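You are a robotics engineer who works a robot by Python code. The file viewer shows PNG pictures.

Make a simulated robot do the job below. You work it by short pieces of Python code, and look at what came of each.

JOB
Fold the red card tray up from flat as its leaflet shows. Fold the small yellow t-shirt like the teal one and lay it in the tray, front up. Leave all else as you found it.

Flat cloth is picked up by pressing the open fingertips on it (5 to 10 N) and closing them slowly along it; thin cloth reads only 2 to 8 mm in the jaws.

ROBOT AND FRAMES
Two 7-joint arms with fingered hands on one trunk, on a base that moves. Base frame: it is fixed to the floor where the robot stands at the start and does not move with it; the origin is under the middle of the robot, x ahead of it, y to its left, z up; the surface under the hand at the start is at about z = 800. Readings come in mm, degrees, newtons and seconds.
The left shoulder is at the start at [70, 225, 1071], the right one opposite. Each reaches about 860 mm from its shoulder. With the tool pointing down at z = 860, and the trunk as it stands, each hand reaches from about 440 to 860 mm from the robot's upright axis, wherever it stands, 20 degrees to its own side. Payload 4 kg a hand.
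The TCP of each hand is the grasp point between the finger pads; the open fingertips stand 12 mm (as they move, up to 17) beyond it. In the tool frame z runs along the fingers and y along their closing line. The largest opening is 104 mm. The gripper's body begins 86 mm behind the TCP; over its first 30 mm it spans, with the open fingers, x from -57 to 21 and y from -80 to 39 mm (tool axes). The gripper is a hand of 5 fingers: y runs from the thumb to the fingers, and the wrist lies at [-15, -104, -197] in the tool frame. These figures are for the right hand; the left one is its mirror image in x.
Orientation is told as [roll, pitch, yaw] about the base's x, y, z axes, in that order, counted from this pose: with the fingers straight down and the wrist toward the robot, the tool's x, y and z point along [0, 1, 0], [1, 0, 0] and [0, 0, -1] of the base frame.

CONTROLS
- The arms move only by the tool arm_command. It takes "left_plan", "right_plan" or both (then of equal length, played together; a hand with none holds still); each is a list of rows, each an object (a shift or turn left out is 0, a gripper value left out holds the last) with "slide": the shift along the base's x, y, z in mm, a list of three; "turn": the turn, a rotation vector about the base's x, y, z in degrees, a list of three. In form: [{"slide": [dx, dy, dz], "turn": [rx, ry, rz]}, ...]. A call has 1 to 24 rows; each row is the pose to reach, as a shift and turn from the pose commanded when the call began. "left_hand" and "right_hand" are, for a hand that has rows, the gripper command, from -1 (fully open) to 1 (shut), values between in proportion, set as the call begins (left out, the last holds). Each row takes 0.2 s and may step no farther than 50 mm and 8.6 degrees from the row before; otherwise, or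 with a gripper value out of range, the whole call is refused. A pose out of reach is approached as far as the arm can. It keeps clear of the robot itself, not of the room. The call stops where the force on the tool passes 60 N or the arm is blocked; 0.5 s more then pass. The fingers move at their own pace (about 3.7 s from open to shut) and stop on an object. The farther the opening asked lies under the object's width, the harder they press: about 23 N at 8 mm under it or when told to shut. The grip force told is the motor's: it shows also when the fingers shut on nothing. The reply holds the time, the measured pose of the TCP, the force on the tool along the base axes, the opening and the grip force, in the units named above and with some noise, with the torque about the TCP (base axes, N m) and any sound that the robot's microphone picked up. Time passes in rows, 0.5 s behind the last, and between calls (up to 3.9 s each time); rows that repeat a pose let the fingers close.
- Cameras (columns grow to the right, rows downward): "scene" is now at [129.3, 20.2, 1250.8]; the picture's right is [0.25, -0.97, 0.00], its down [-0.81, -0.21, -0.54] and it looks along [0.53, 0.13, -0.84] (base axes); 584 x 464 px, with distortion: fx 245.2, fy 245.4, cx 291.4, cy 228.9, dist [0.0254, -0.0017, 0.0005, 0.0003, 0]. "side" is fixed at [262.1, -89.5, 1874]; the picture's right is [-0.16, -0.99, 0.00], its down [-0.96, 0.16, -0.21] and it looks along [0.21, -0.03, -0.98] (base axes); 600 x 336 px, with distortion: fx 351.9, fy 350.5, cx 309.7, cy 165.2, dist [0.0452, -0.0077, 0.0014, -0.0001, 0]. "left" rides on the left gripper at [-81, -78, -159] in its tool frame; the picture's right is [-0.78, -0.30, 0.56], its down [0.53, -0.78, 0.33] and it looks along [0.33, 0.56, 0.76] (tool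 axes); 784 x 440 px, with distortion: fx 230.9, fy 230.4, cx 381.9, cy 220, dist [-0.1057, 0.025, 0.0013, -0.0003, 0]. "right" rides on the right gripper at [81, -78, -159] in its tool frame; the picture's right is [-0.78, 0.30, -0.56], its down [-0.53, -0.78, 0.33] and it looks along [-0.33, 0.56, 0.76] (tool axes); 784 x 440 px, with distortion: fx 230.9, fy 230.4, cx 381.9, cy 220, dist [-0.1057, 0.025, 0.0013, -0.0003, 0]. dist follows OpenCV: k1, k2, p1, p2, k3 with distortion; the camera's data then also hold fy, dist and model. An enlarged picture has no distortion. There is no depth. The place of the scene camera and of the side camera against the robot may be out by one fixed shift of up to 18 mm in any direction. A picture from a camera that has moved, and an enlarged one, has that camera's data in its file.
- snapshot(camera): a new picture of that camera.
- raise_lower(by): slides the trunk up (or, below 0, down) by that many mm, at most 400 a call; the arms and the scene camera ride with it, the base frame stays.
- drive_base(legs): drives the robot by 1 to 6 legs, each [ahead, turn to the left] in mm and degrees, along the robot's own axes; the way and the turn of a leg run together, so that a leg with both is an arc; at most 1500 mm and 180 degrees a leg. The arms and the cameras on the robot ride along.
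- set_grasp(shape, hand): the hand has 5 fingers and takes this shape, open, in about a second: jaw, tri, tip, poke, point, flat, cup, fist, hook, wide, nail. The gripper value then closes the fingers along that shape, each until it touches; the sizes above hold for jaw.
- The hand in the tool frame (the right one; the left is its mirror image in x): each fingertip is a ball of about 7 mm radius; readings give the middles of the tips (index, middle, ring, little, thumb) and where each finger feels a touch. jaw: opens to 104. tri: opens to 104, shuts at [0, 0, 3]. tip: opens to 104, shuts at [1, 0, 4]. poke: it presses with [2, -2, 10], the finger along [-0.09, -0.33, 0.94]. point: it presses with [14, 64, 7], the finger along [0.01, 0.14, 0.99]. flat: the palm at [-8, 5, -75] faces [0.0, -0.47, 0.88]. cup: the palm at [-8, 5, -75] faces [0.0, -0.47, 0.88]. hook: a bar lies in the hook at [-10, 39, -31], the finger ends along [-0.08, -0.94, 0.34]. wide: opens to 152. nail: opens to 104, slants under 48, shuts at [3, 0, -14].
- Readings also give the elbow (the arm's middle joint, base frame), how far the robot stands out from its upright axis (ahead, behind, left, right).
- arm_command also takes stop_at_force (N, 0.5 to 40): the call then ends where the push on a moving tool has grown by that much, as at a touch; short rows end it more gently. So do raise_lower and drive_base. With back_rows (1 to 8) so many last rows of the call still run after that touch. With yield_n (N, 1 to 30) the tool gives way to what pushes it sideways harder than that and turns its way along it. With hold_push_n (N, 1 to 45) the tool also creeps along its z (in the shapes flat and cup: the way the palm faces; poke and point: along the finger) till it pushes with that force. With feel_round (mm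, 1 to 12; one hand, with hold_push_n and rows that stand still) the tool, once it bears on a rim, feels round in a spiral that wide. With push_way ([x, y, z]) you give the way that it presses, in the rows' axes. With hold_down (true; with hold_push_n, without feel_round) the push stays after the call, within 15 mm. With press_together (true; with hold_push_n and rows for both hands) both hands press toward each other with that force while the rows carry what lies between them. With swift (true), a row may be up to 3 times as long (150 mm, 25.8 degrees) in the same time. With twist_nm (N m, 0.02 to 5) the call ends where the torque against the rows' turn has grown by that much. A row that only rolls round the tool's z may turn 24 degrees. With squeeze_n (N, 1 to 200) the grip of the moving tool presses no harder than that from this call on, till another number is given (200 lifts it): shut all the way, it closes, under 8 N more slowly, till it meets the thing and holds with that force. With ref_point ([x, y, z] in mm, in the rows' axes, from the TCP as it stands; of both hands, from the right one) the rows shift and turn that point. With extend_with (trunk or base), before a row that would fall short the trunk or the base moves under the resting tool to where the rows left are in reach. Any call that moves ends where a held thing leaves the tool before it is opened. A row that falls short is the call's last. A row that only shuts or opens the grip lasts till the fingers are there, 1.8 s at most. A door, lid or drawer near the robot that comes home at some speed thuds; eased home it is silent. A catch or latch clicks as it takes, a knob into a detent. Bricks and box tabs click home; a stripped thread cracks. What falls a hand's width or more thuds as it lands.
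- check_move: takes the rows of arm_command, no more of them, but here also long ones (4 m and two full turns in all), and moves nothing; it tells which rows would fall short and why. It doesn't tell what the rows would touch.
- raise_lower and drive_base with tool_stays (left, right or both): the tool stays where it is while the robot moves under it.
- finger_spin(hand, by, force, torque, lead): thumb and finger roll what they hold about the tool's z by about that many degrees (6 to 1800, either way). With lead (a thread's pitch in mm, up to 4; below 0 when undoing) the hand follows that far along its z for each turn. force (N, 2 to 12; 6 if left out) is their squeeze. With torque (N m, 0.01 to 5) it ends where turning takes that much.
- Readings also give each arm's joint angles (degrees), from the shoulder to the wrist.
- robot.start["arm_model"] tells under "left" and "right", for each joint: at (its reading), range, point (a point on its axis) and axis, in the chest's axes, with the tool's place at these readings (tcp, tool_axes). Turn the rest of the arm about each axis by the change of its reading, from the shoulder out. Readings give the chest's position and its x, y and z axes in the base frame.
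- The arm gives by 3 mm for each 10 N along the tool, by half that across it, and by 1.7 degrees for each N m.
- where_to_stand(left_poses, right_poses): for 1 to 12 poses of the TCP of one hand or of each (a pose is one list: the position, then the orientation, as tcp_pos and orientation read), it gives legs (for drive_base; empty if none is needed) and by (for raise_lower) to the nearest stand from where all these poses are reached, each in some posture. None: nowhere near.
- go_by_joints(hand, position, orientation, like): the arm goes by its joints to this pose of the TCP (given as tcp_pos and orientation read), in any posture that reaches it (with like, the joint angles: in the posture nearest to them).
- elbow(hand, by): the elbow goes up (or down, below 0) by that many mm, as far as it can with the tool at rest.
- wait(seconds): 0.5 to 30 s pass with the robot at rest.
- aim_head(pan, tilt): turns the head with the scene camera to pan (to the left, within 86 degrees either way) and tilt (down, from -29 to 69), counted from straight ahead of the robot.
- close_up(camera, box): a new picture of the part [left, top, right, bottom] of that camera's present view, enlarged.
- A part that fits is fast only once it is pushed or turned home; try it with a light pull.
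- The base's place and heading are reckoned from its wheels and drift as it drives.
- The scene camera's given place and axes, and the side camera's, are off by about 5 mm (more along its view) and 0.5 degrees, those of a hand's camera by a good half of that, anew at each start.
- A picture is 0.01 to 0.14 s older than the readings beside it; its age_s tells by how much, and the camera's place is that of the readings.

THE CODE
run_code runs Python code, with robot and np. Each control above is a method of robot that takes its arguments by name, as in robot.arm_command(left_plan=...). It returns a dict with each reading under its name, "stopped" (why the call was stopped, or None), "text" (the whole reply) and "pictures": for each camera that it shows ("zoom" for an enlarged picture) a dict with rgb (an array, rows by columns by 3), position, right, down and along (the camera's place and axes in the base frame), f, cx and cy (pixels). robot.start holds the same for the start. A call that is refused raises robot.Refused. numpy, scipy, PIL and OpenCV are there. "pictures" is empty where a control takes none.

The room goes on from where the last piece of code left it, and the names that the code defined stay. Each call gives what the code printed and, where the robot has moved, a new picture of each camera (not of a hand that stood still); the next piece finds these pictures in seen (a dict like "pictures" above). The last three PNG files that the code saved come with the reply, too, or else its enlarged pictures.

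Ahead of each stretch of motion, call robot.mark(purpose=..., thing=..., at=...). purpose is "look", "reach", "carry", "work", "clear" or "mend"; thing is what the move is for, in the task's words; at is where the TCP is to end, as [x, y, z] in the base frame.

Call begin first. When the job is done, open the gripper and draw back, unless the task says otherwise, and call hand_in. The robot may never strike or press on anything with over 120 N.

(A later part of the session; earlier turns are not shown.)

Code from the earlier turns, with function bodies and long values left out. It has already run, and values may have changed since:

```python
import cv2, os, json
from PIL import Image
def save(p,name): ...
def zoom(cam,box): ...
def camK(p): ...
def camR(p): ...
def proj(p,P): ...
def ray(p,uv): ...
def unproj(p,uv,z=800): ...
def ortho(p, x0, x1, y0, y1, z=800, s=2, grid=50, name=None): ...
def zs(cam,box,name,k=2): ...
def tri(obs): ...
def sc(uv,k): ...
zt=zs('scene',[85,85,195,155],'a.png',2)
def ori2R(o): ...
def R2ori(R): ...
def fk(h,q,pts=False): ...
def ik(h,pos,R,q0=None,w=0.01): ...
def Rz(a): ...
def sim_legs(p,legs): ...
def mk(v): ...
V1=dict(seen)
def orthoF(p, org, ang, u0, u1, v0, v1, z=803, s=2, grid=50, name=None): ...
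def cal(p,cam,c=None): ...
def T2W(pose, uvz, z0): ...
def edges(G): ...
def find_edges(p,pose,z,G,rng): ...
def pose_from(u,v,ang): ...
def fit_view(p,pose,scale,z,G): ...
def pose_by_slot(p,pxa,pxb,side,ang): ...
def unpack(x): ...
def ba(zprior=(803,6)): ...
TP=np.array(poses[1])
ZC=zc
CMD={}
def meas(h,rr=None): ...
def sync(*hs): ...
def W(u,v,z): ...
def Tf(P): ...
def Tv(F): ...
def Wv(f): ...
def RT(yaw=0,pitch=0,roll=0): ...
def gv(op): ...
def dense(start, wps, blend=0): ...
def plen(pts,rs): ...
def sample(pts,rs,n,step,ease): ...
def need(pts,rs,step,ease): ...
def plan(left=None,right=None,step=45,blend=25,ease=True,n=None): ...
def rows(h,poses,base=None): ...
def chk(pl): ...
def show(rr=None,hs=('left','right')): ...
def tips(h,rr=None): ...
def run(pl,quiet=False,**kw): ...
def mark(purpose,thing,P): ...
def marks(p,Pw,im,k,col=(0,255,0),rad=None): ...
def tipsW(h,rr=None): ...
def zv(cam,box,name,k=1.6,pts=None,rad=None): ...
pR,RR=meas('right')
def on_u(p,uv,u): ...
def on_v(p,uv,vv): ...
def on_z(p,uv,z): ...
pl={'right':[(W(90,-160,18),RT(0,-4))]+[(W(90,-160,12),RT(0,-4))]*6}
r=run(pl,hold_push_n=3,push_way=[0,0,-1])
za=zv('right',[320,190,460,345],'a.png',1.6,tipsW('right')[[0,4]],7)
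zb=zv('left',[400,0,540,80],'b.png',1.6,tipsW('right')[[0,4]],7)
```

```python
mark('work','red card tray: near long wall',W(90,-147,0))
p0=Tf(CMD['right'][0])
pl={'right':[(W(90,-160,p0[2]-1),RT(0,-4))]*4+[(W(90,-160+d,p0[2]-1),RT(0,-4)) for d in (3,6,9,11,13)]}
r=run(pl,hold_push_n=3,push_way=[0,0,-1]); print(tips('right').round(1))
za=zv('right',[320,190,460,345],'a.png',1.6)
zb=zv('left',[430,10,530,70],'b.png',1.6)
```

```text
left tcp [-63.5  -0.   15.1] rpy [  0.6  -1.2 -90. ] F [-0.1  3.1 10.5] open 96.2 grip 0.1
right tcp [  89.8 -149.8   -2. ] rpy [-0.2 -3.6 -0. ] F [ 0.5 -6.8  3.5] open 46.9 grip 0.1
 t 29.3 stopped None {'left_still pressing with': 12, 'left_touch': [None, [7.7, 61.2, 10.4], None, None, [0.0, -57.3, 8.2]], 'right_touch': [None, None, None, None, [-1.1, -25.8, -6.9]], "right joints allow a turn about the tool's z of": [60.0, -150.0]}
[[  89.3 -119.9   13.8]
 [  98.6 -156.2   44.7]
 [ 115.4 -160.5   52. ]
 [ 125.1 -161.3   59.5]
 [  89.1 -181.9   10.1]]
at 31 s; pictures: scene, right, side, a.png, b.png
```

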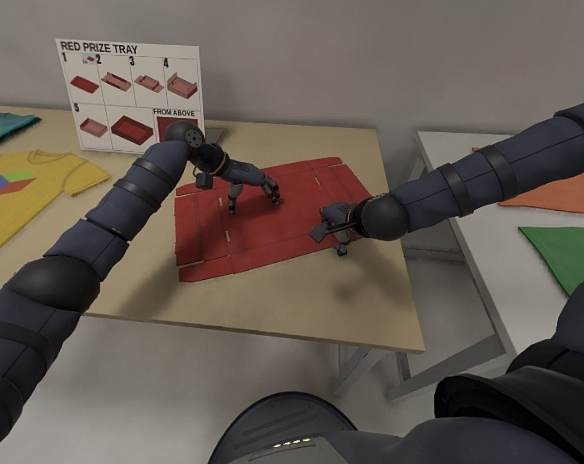

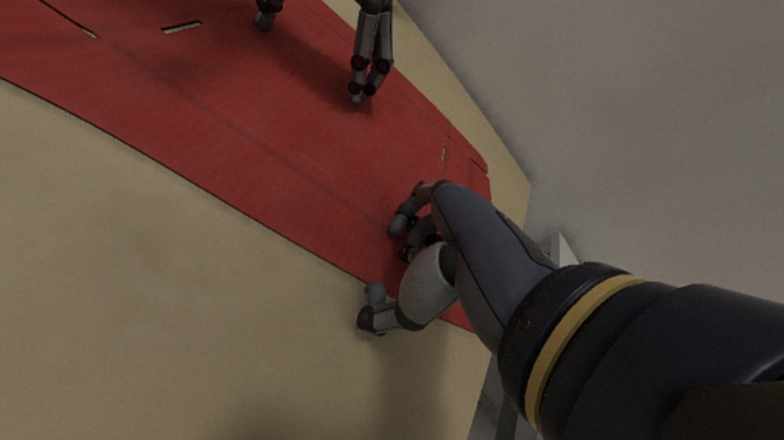

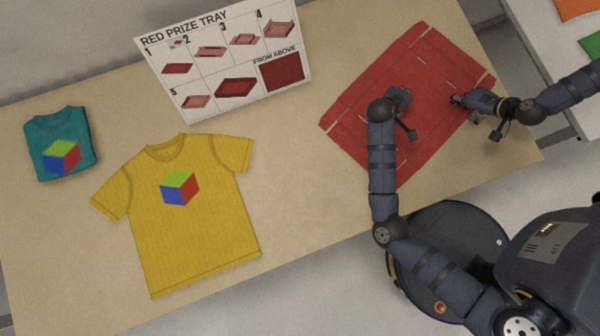

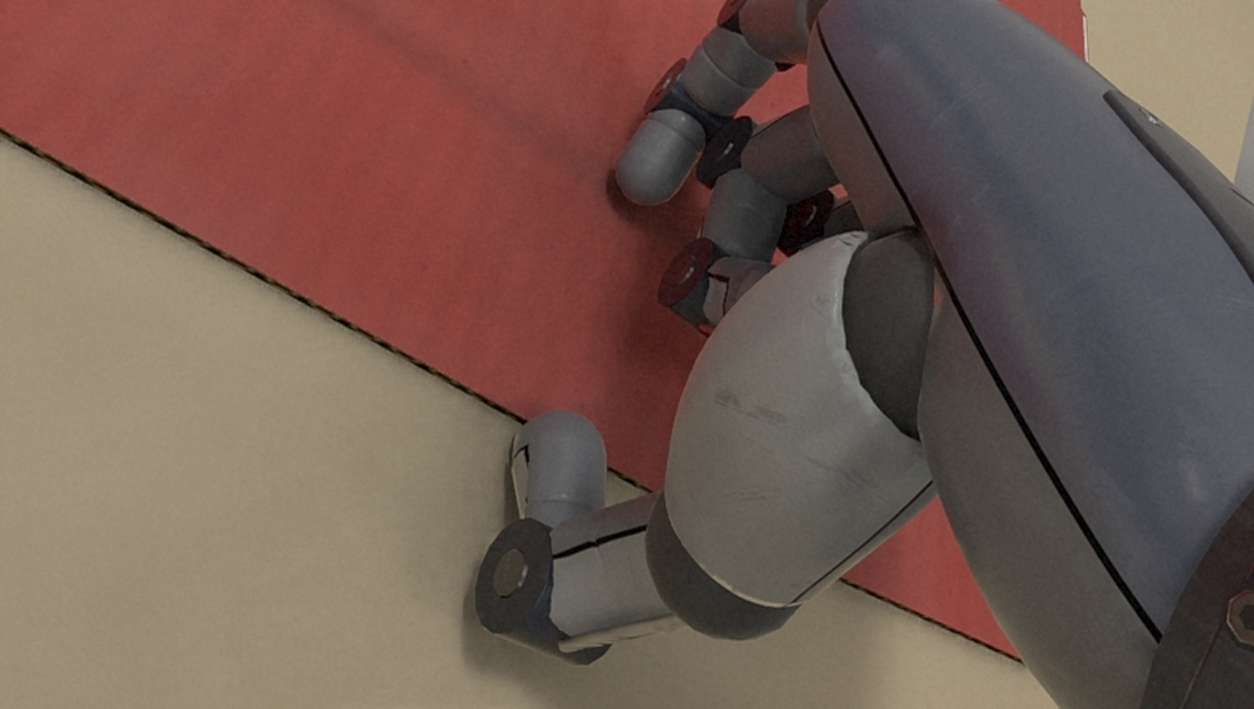

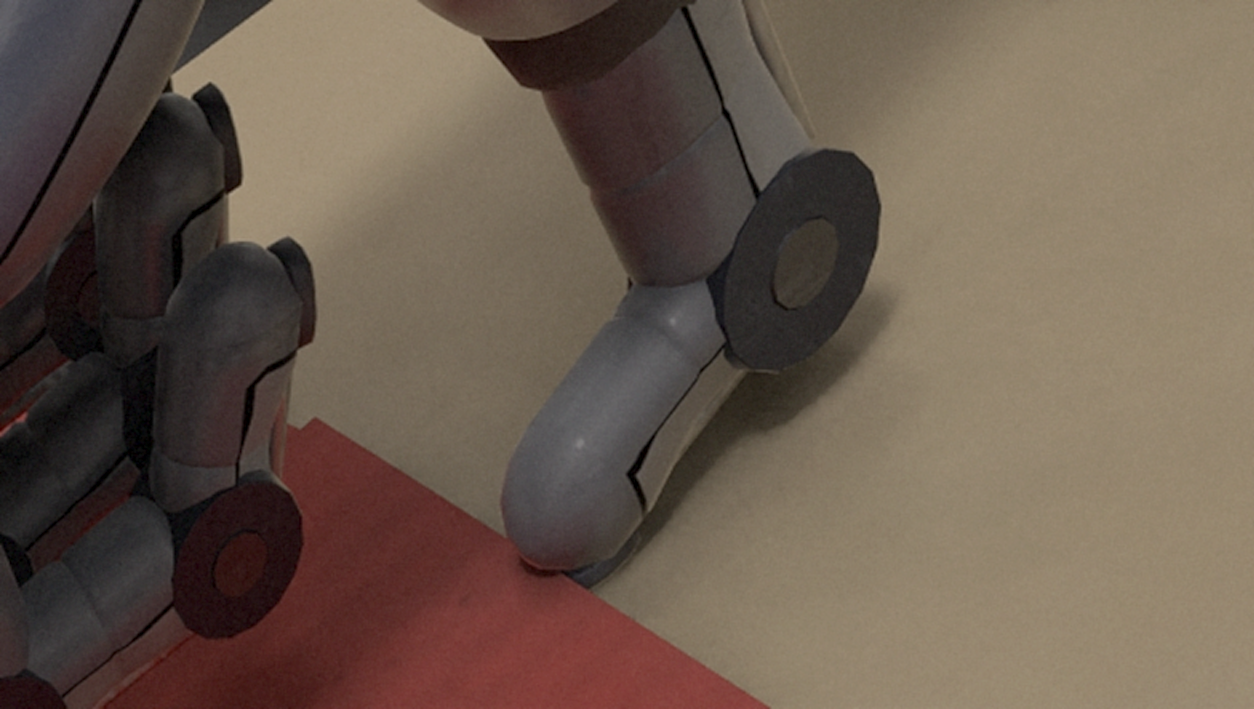

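```python
CMD['right']=(W(90,-147,-3),RT(0,-4))
def nw(a,rad=53.6): return np.array([90,-147+53.6-rad*np.cos(np.radians(a)),-3+rad*np.sin(np.radians(a))])
mark('work','red card tray: near long wall',W(*nw(45)))
pl={'right':[(W(*nw(a)),RT(0,-4)) for a in (3,8,15,23,31,39,45)]}
r=run(pl); print(tips('right').round(1))
za=zv('right',[320,190,460,345],'a.png',1.6)
zb=zv('left',[400,0,540,80],'b.png',1.6)
```

```text
left tcp [-63.2   0.3  15.4] rpy [  0.6  -1.3 -90.1] F [-0.4  0.8 12. ] open 96.0 grip 0.1
right tcp [  90.5 -131.1   32.9] rpy [-0.2 -3.8 -0. ] F [-0.8  0.1 -0.2] open 44.2 grip 0.0
 t 34.9 stopped None {'left_still pressing with': 12, 'left_touch': [None, [8.1, 61.9, 12.1], None, None, [-0.1, -58.1, 9.3]], "right joints allow a turn about the tool's z of": [70.0, -160.0]}
[[  90.  -101.3   48.8]
 [  99.3 -137.7   79.6]
 [ 116.1 -142.    86.9]
 [ 125.8 -142.8   94.4]
 [  89.6 -162.    46.1]]
at 37 s; pictures: scene, right, side, a.png, b.png
```

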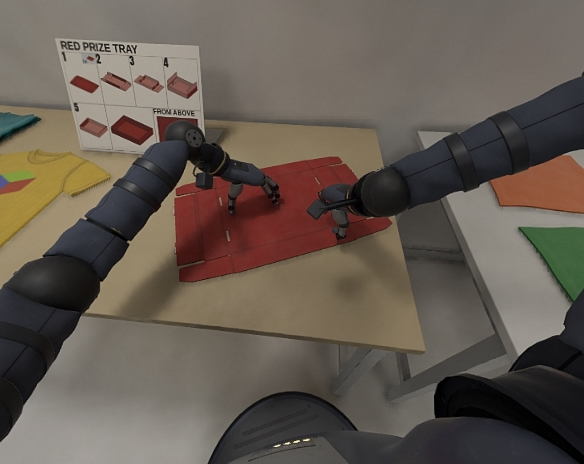

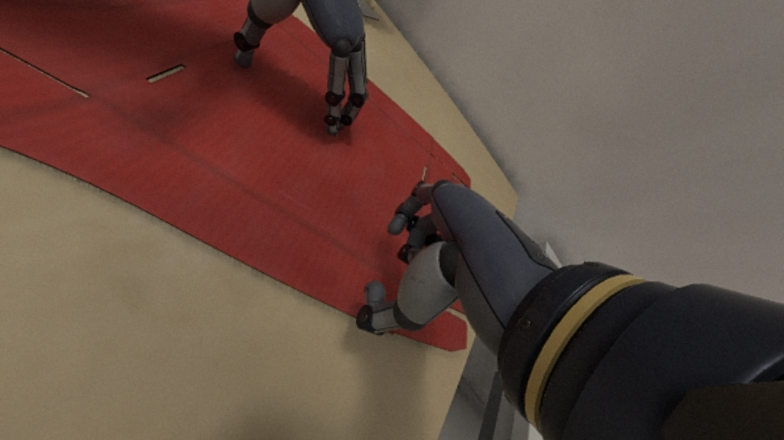

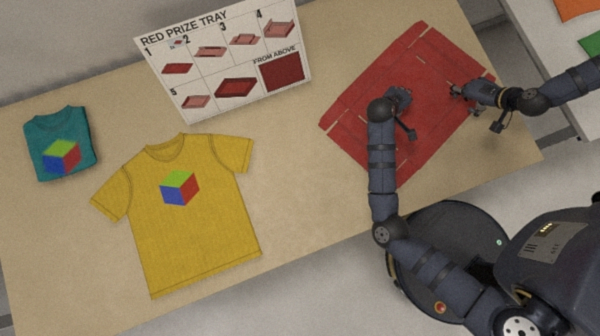

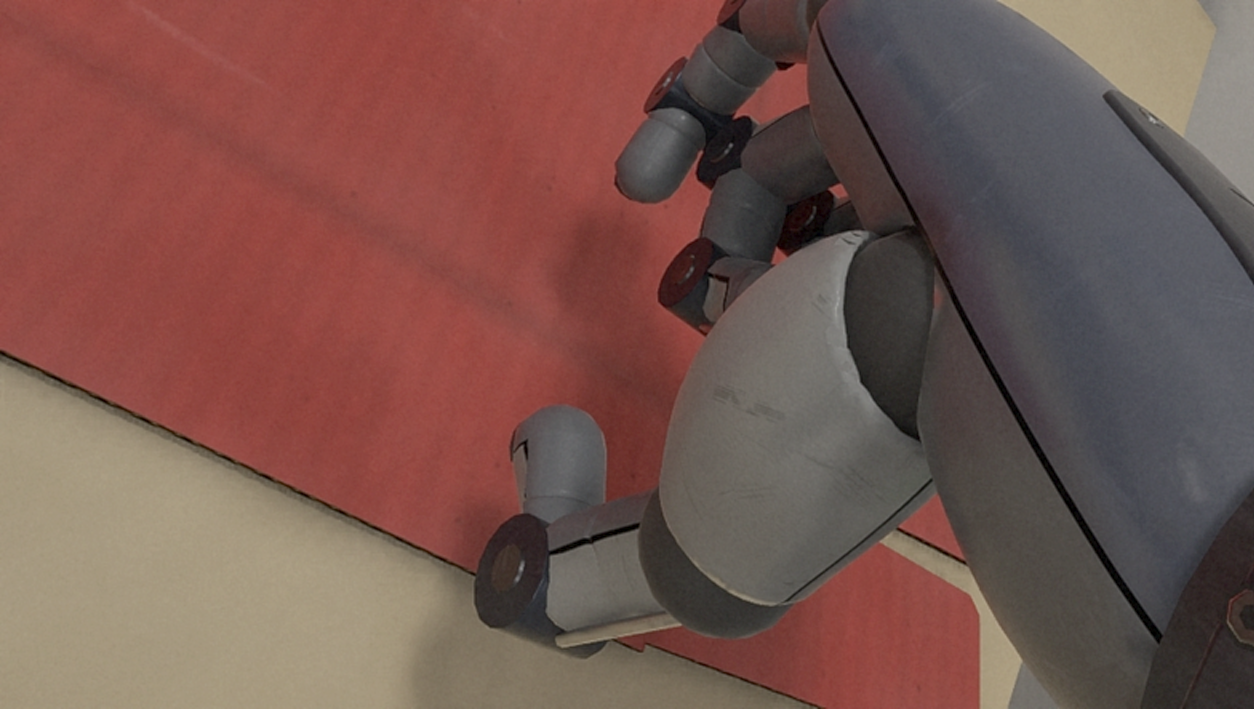

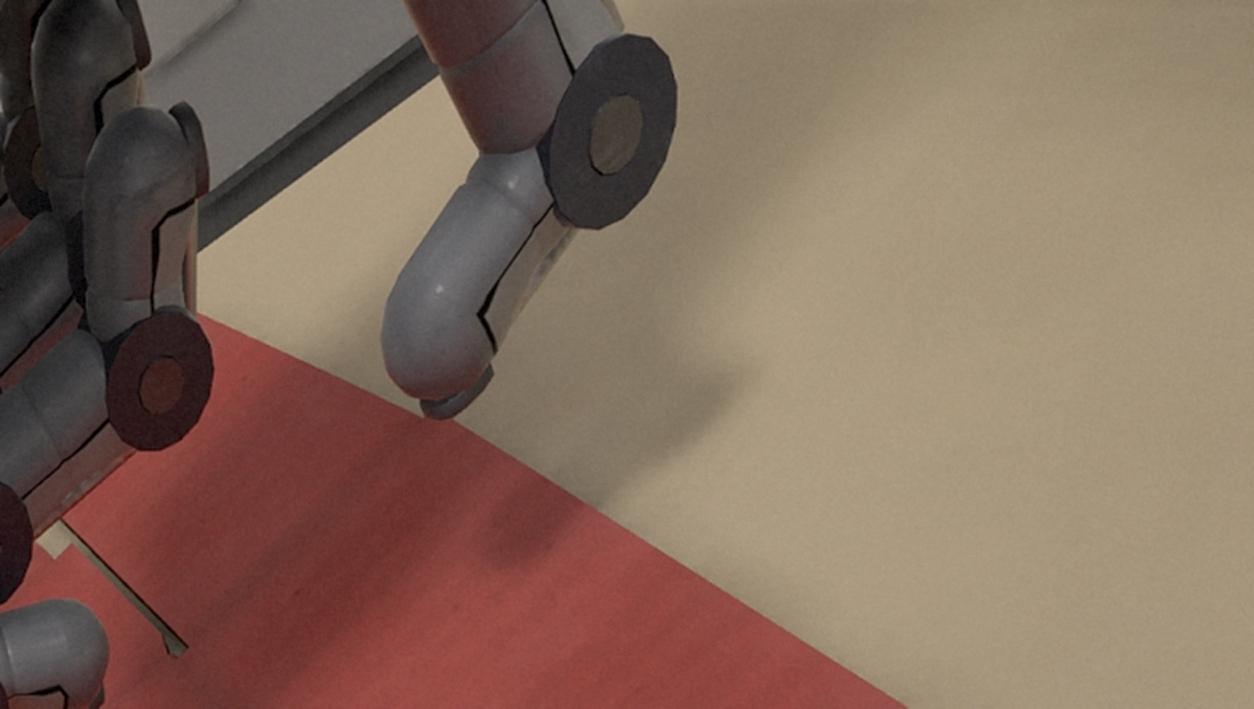

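```python
zA=cal(zoom('scene',[165,140,400,295]),'scene'); zB=cal(zoom('right',[0,40,300,300]),'right'); zC=cal(zoom('left',[440,120,784,440]),'left')
orthoF(zA,TP[:2],TP[2],-280,280,-190,190,z=ZC,s=2.2,grid=20,name='a.png')
orthoF(zB,TP[:2],TP[2],-270,60,-190,-20,z=ZC,s=4,grid=10,name='b.png')
orthoF(zC,TP[:2],TP[2],-270,60,-190,-20,z=ZC,s=4,grid=10,name='c.png')
for z in (zA,zB,zC): print(Tf(z['position']).round(0))
```

```text
[-113. -467.  462.]
[  10. -221.  189.]
[-147.  -83.  172.]
at 40 s; pictures: a.png, b.png, c.png
```

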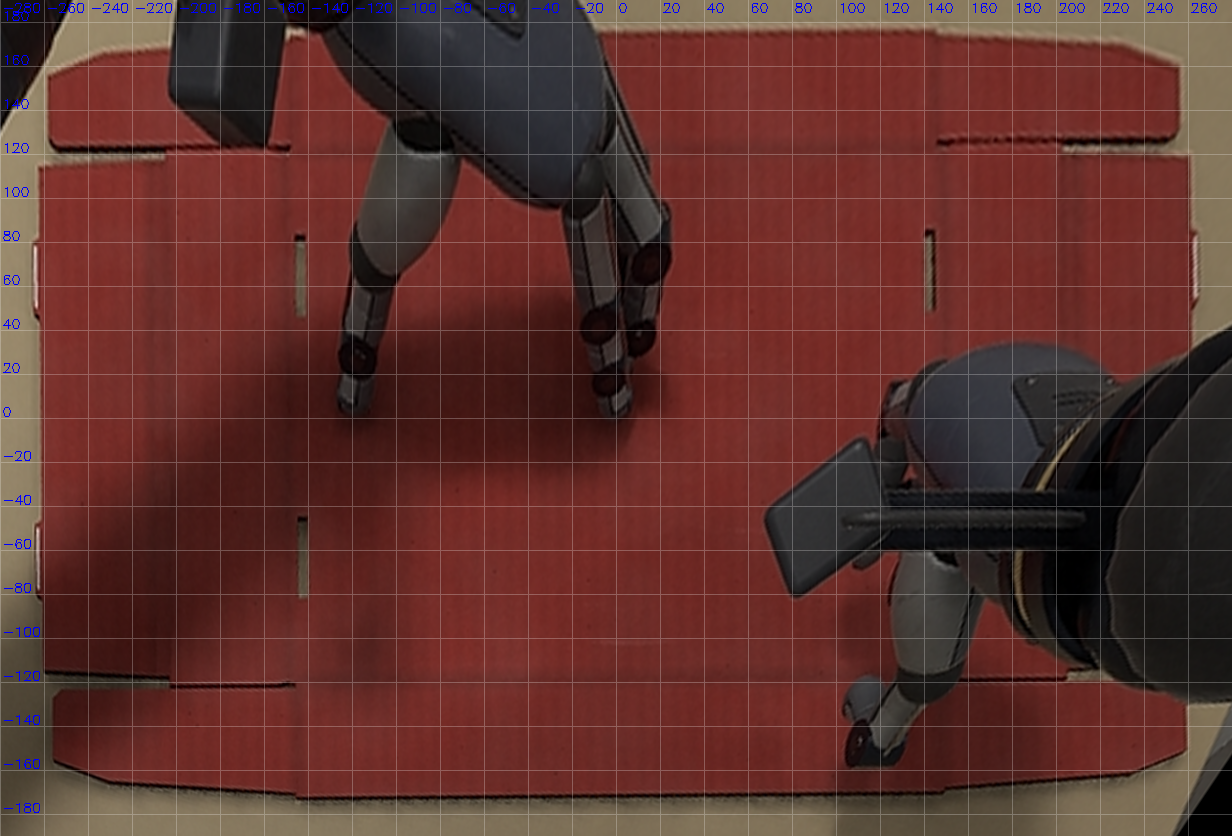

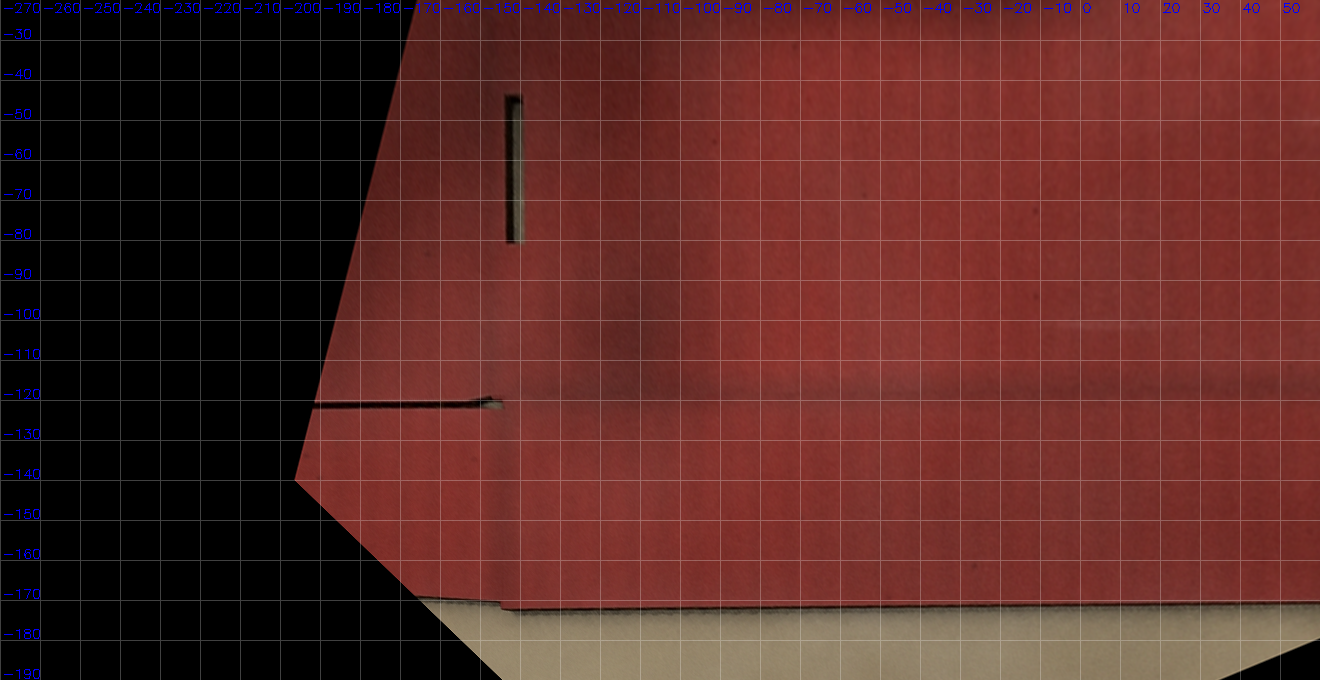

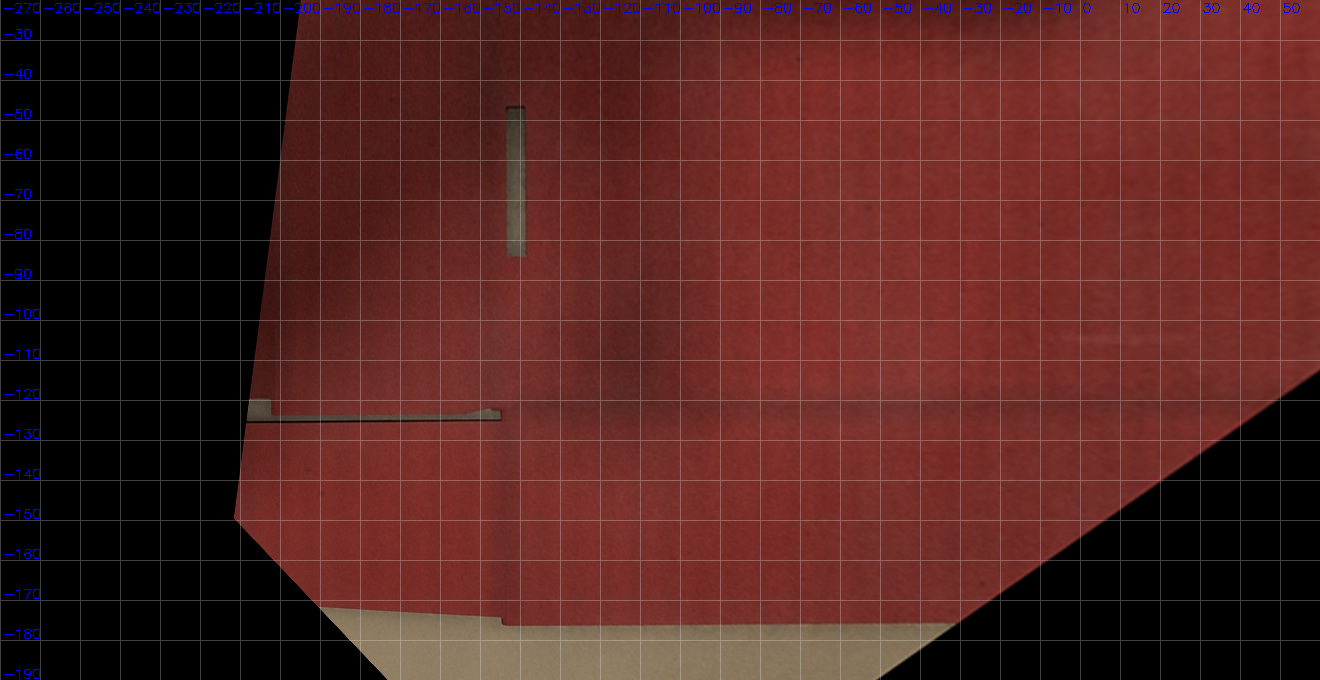

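```python
def on_toolx(p,uv,h,rr,x=0):
    pp,R=meas(h,rr); v=R.T@ray(p,[uv])[0]; o=R.T@(np.array(p['position'])-pp); return o+v*(x-o[0])/v[0]
zc0=cal(zt,'scene')
for n,uv in (('thumb ip',(550,395)),('thumb ball',(608,560)),('nail',(570,585)),('mcp',(505,150))):
    print(n,on_toolx(zc0,sc(uv,2),'left',robot.start,0).round(1))
im=cv2.resize(V1['left']['rgb'][160:360,290:440],None,fx=4,fy=4,interpolation=cv2.INTER_CUBIC); Image.fromarray((255*(im/255.)**0.7).astype(np.uint8)).save('a.png')
zq=zv('right',[225,30,365,140],'b.png',1.8,tipsW('left')[[0,1,4]],7)
zq2=zv('left',[330,180,440,350],'c.png',2,tipsW('left')[[0,1,4]],7)
```

```text
thumb ip [  0.  -52.4 -18.2]
thumb ball [  0.  -58.1   5.7]
nail [  0.  -66.9   4.1]
mcp [  0.  -38.  -46.9]
at 43 s; pictures: a.png, b.png, c.png
```

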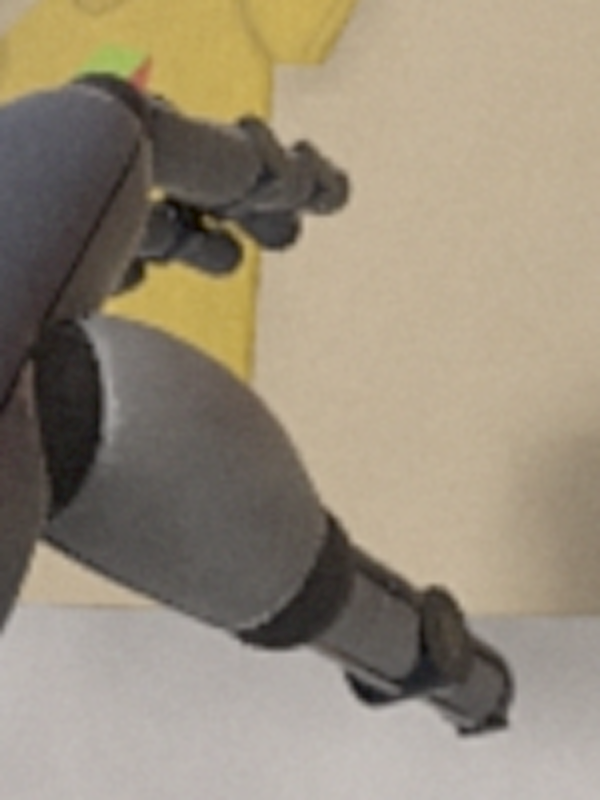

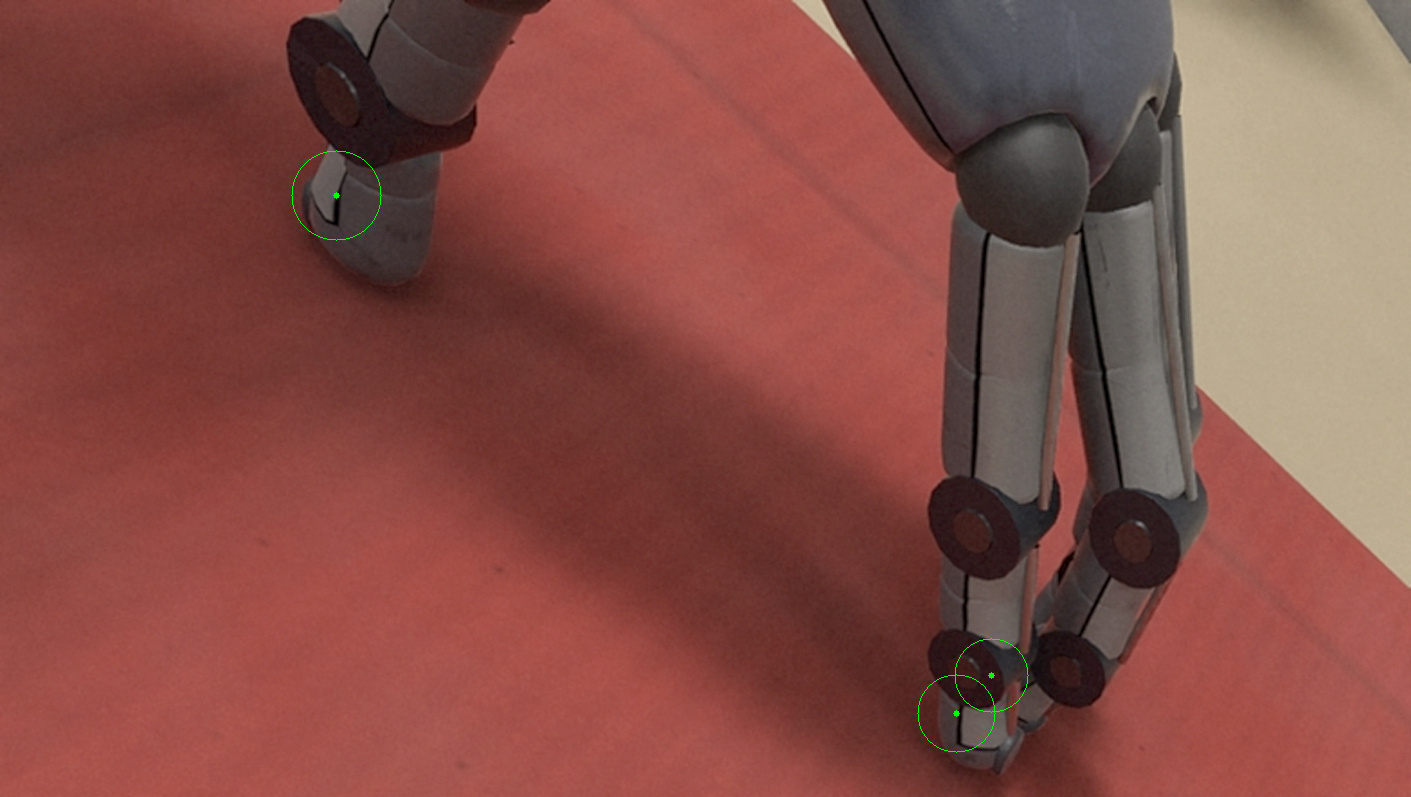

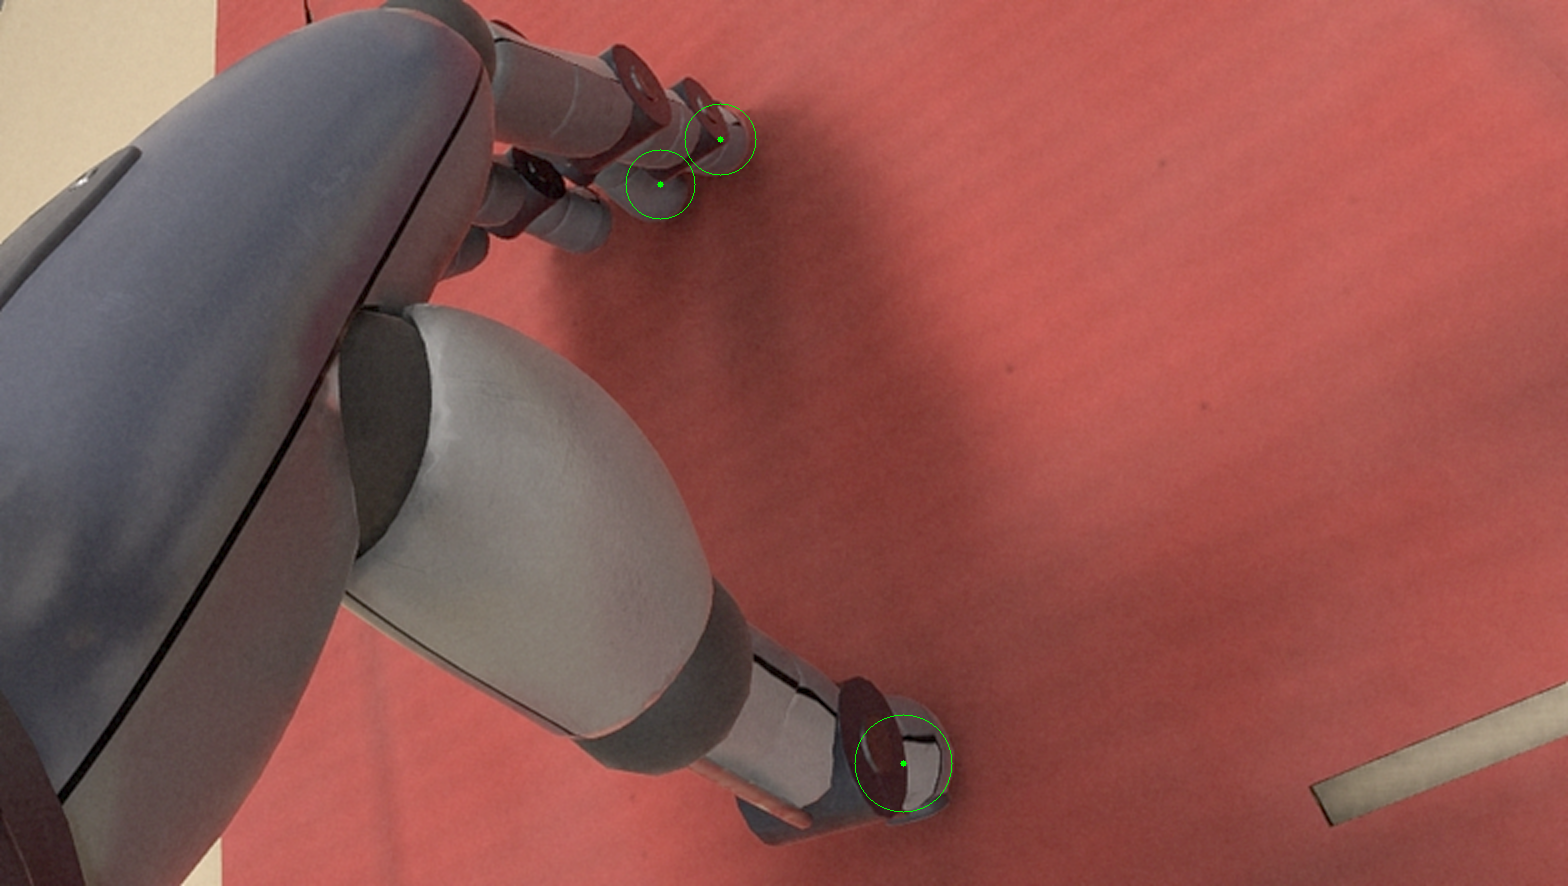

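```python
TP=np.array([*W(0.3,1.8,0)[:2],TP[2]+0.5])   # the blank crept a little
CMD['right']=meas('right')
mark('mend','red card tray: near long wall',W(45,-137,22))
pl=plan(right=[(W(60,-138,30),RT(0,-4))],n=3,ease=False)
r=run(pl,right_hand=gv(62)); print(r['right_fingertips'][0],r['right_fingertips'][4])
z62=zoom('left',[400,0,560,110])
pl=plan(right=[(W(45,-139,22),RT(0,-4))],n=3,ease=False)
r=run(pl,right_hand=gv(80)); print(r['right_fingertips'][0],r['right_fingertips'][4]); print(tips('right').round(1))
save(z62,'a.png'); zb=zv('left',[400,0,580,130],'b.png',1.6,tipsW('right')[[0,4]],7)
za=zv('right',[320,190,460,345],'c.png',1.6,tipsW('right')[[0,4]],7)
```

```text
left tcp [-63.9  -0.7  15. ] rpy [  0.6  -1.2 -90.5] F [-0.9  2.2 11.1] open 94.0 grip 0.1
right tcp [  59.7 -137.8   30.6] rpy [ 0.2 -4.1 -0.1] F [ 1.1  0.9 -0.9] open 61.6 grip 0.1
 t 44.6 stopped None {'left_still pressing with': 12, 'left_touch': [None, [7.2, 62.5, 10.1], None, None, [-3.8, -61.4, 7.9]], "right joints allow a turn about the tool's z of": [50.0, -150.0]}
[-0.2, 37.4, -3.0] [-0.6, -38.7, -5.0]
left tcp [-63.9  -0.9  15. ] rpy [  0.6  -1.2 -90.6] F [-0.5  2.1 11.5] open 93.7 grip 0.0
right tcp [  44.8 -138.1   22.6] rpy [ 0.2 -4.1 -0.1] F [ 1.   0.5 -0.2] open 81.4 grip 0.0
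 t 46.4 stopped None {'left_still pressing with': 12, 'left_touch': [None, [7.8, 62.2, 11.3], None, None, [-3.9, -62.7, 8.4]], "right joints allow a turn about the tool's z of": [40.0, -140.0]}
[-0.4, 46.8, 3.8] [0.0, -47.3, 3.0]
[[  45.3  -91.2   22.2]
 [  53.8 -145.    69.2]
 [  70.8 -149.4   76.4]
 [  80.5 -150.2   83.8]
 [  44.7 -185.1   16.3]]
at 49 s; pictures: scene, right, side, a.png, b.png, c.png
```

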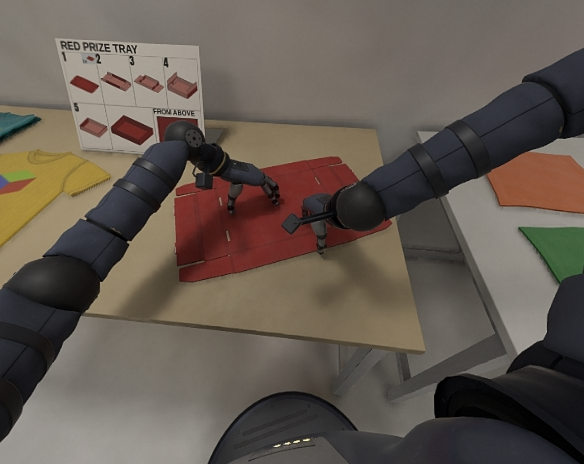

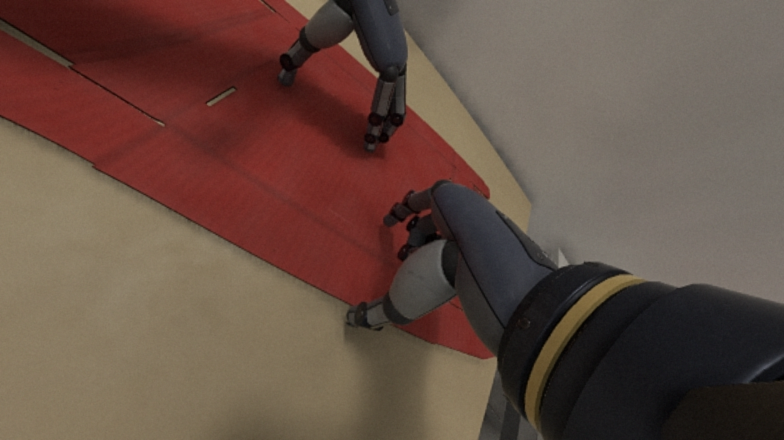

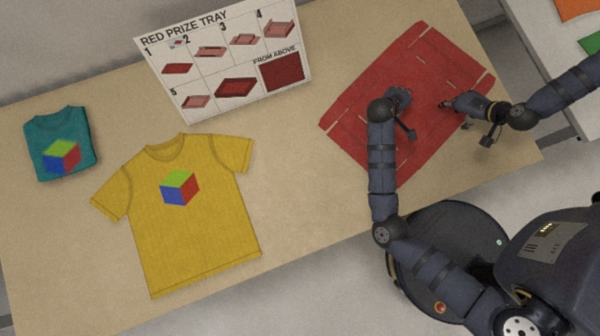

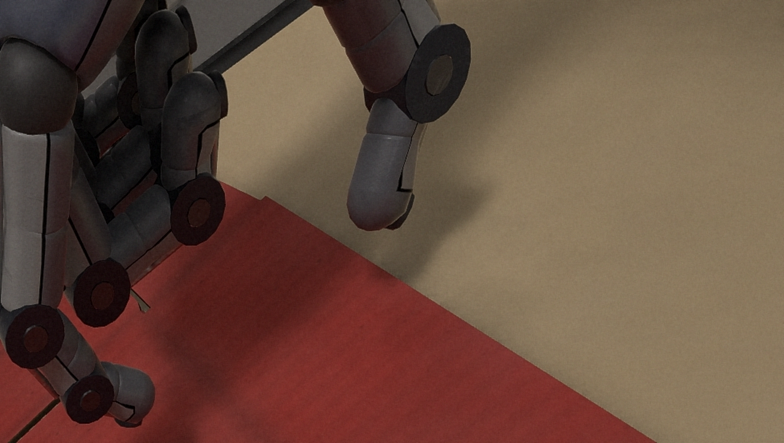

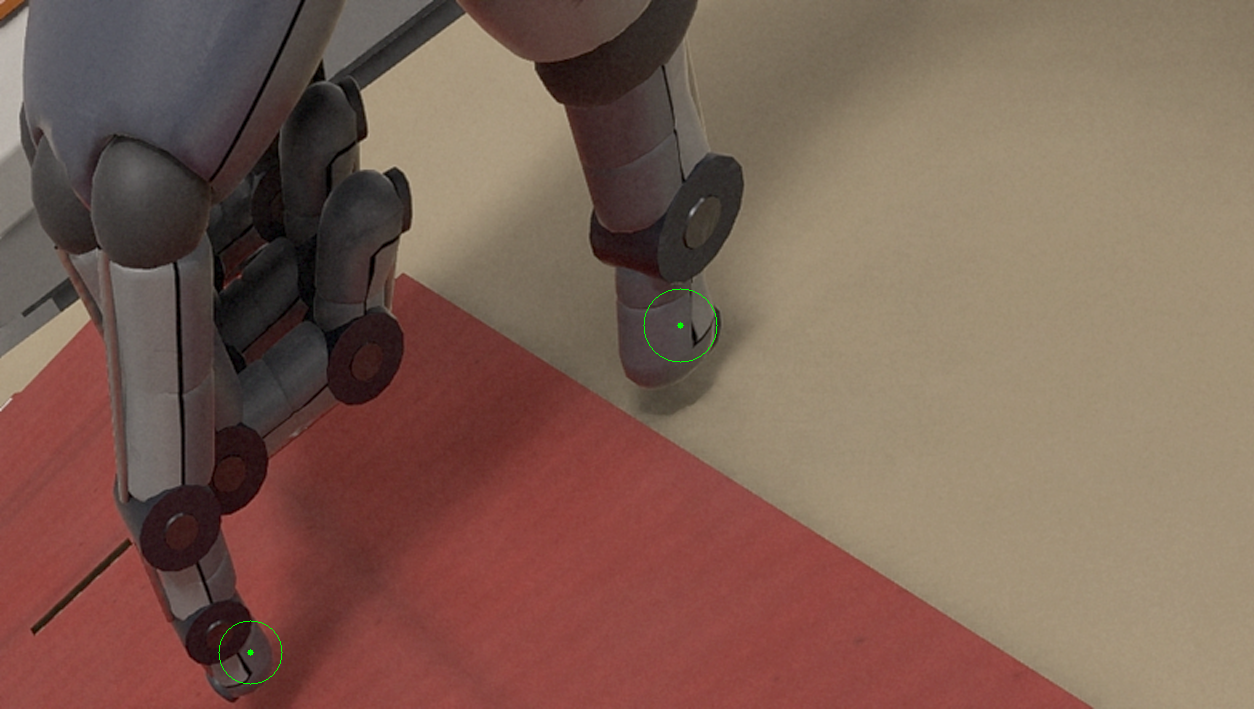

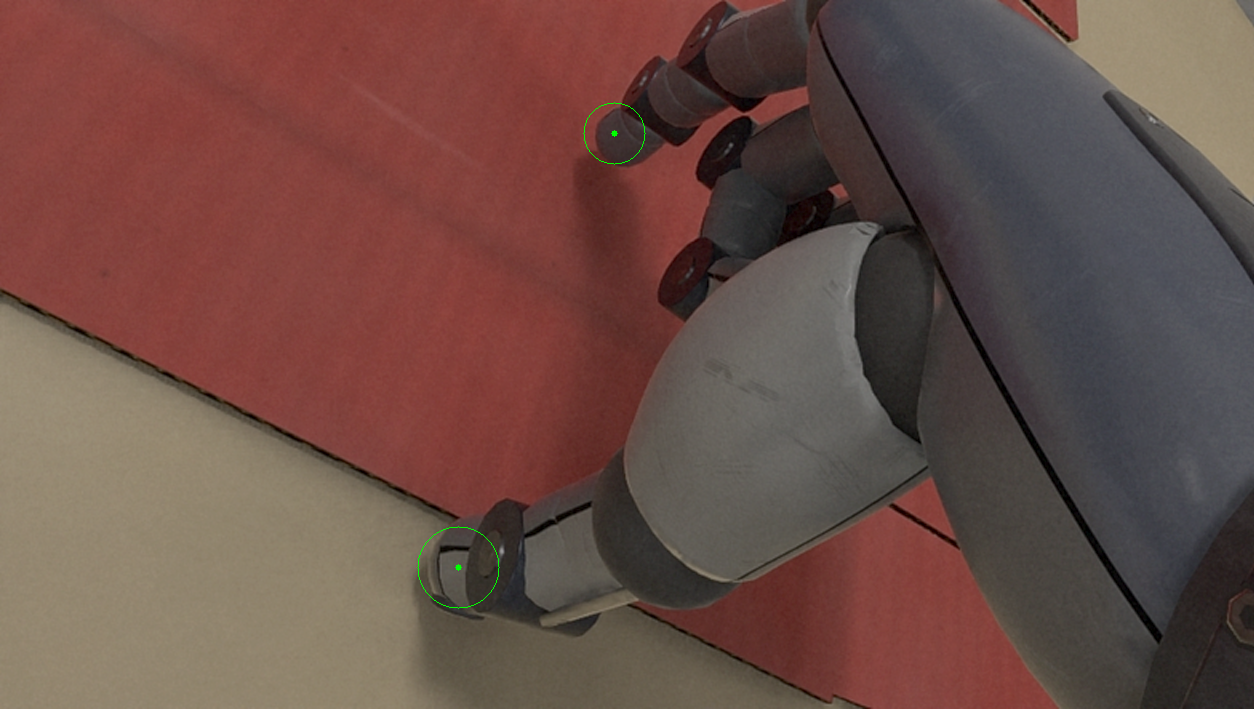

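```python
sync('left')
mark('work','red card tray: hold the base down',CMD['left'][0])
r=run({'left':[CMD['left']]*3},hold_push_n=18,hold_down=True,quiet=True)
mark('work','red card tray: near long wall',W(45,-130,20))
r=run({'right':[(W(45,-139,17.5),RT(0,-4))]*5},hold_push_n=3,push_way=[0,0,-1]); print(tips('right')[4].round(1))
z0=Tf(CMD['right'][0])[2]; v0=Tf(CMD['right'][0])[1]
if r.get('right_touch') and r['right_touch'][4] is not None:
    seq=[(7,0),(7.5,0),(7.5,0.5),(7.5,1),(7.5,2),(7.5,3),(8,3)]
    r=run({'right':[(W(45,v0+a,z0+b),RT(0,-4)) for a,b in seq]},right_hand=gv(45)); print(tips('right')[4].round(1))
zb=zv('left',[400,0,580,130],'a.png',1.6)
za=zv('right',[320,190,460,345],'b.png',1.6)
```

```text
left tcp [-63.9  -0.7  15. ] rpy [  0.8  -1.5 -90.6] F [-1.5  3.1 17.6] open 92.9 grip 0.1
right tcp [  44.8 -139.7   16.3] rpy [ 0.2 -4.  -0.1] F [0.2 1.5 1.6] open 77.0 grip 0.1
 t 52.0 stopped None {'left_mean force': [1.47, 2.81, 17.61], 'left_still pressing with': 18, 'left_touch': [None, [8.5, 61.9, 11.7], None, None, [-3.1, -61.7, 8.1]], 'right_mean force': [1.49, 0.66, 2.46], 'right_touch': [None, None, None, None, [4.7, -54.0, 9.4]], "right joints allow a turn about the tool's z of": [30.0, -140.0]}
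[  45.2 -188.3   10.9]
left tcp [-63.9  -0.7  14.7] rpy [  0.8  -1.2 -90.6] F [-0.9  2.9 17.3] open 92.6 grip 0.0
right tcp [  45.  -131.6   18.7] rpy [-0.1 -4.1  0.3] F [ 0.8  0.2 -0.4] open 44.9 grip 0.1
 t 54.1 stopped None {'left_still pressing with': 18, 'left_touch': [None, [8.8, 62.1, 11.2], None, None, [-4.6, -62.1, 7.9]], "right joints allow a turn about the tool's z of": [40.0, -140.0]}
[  44.  -162.5   32. ]
at 56 s; pictures: scene, right, side, a.png, b.png
```

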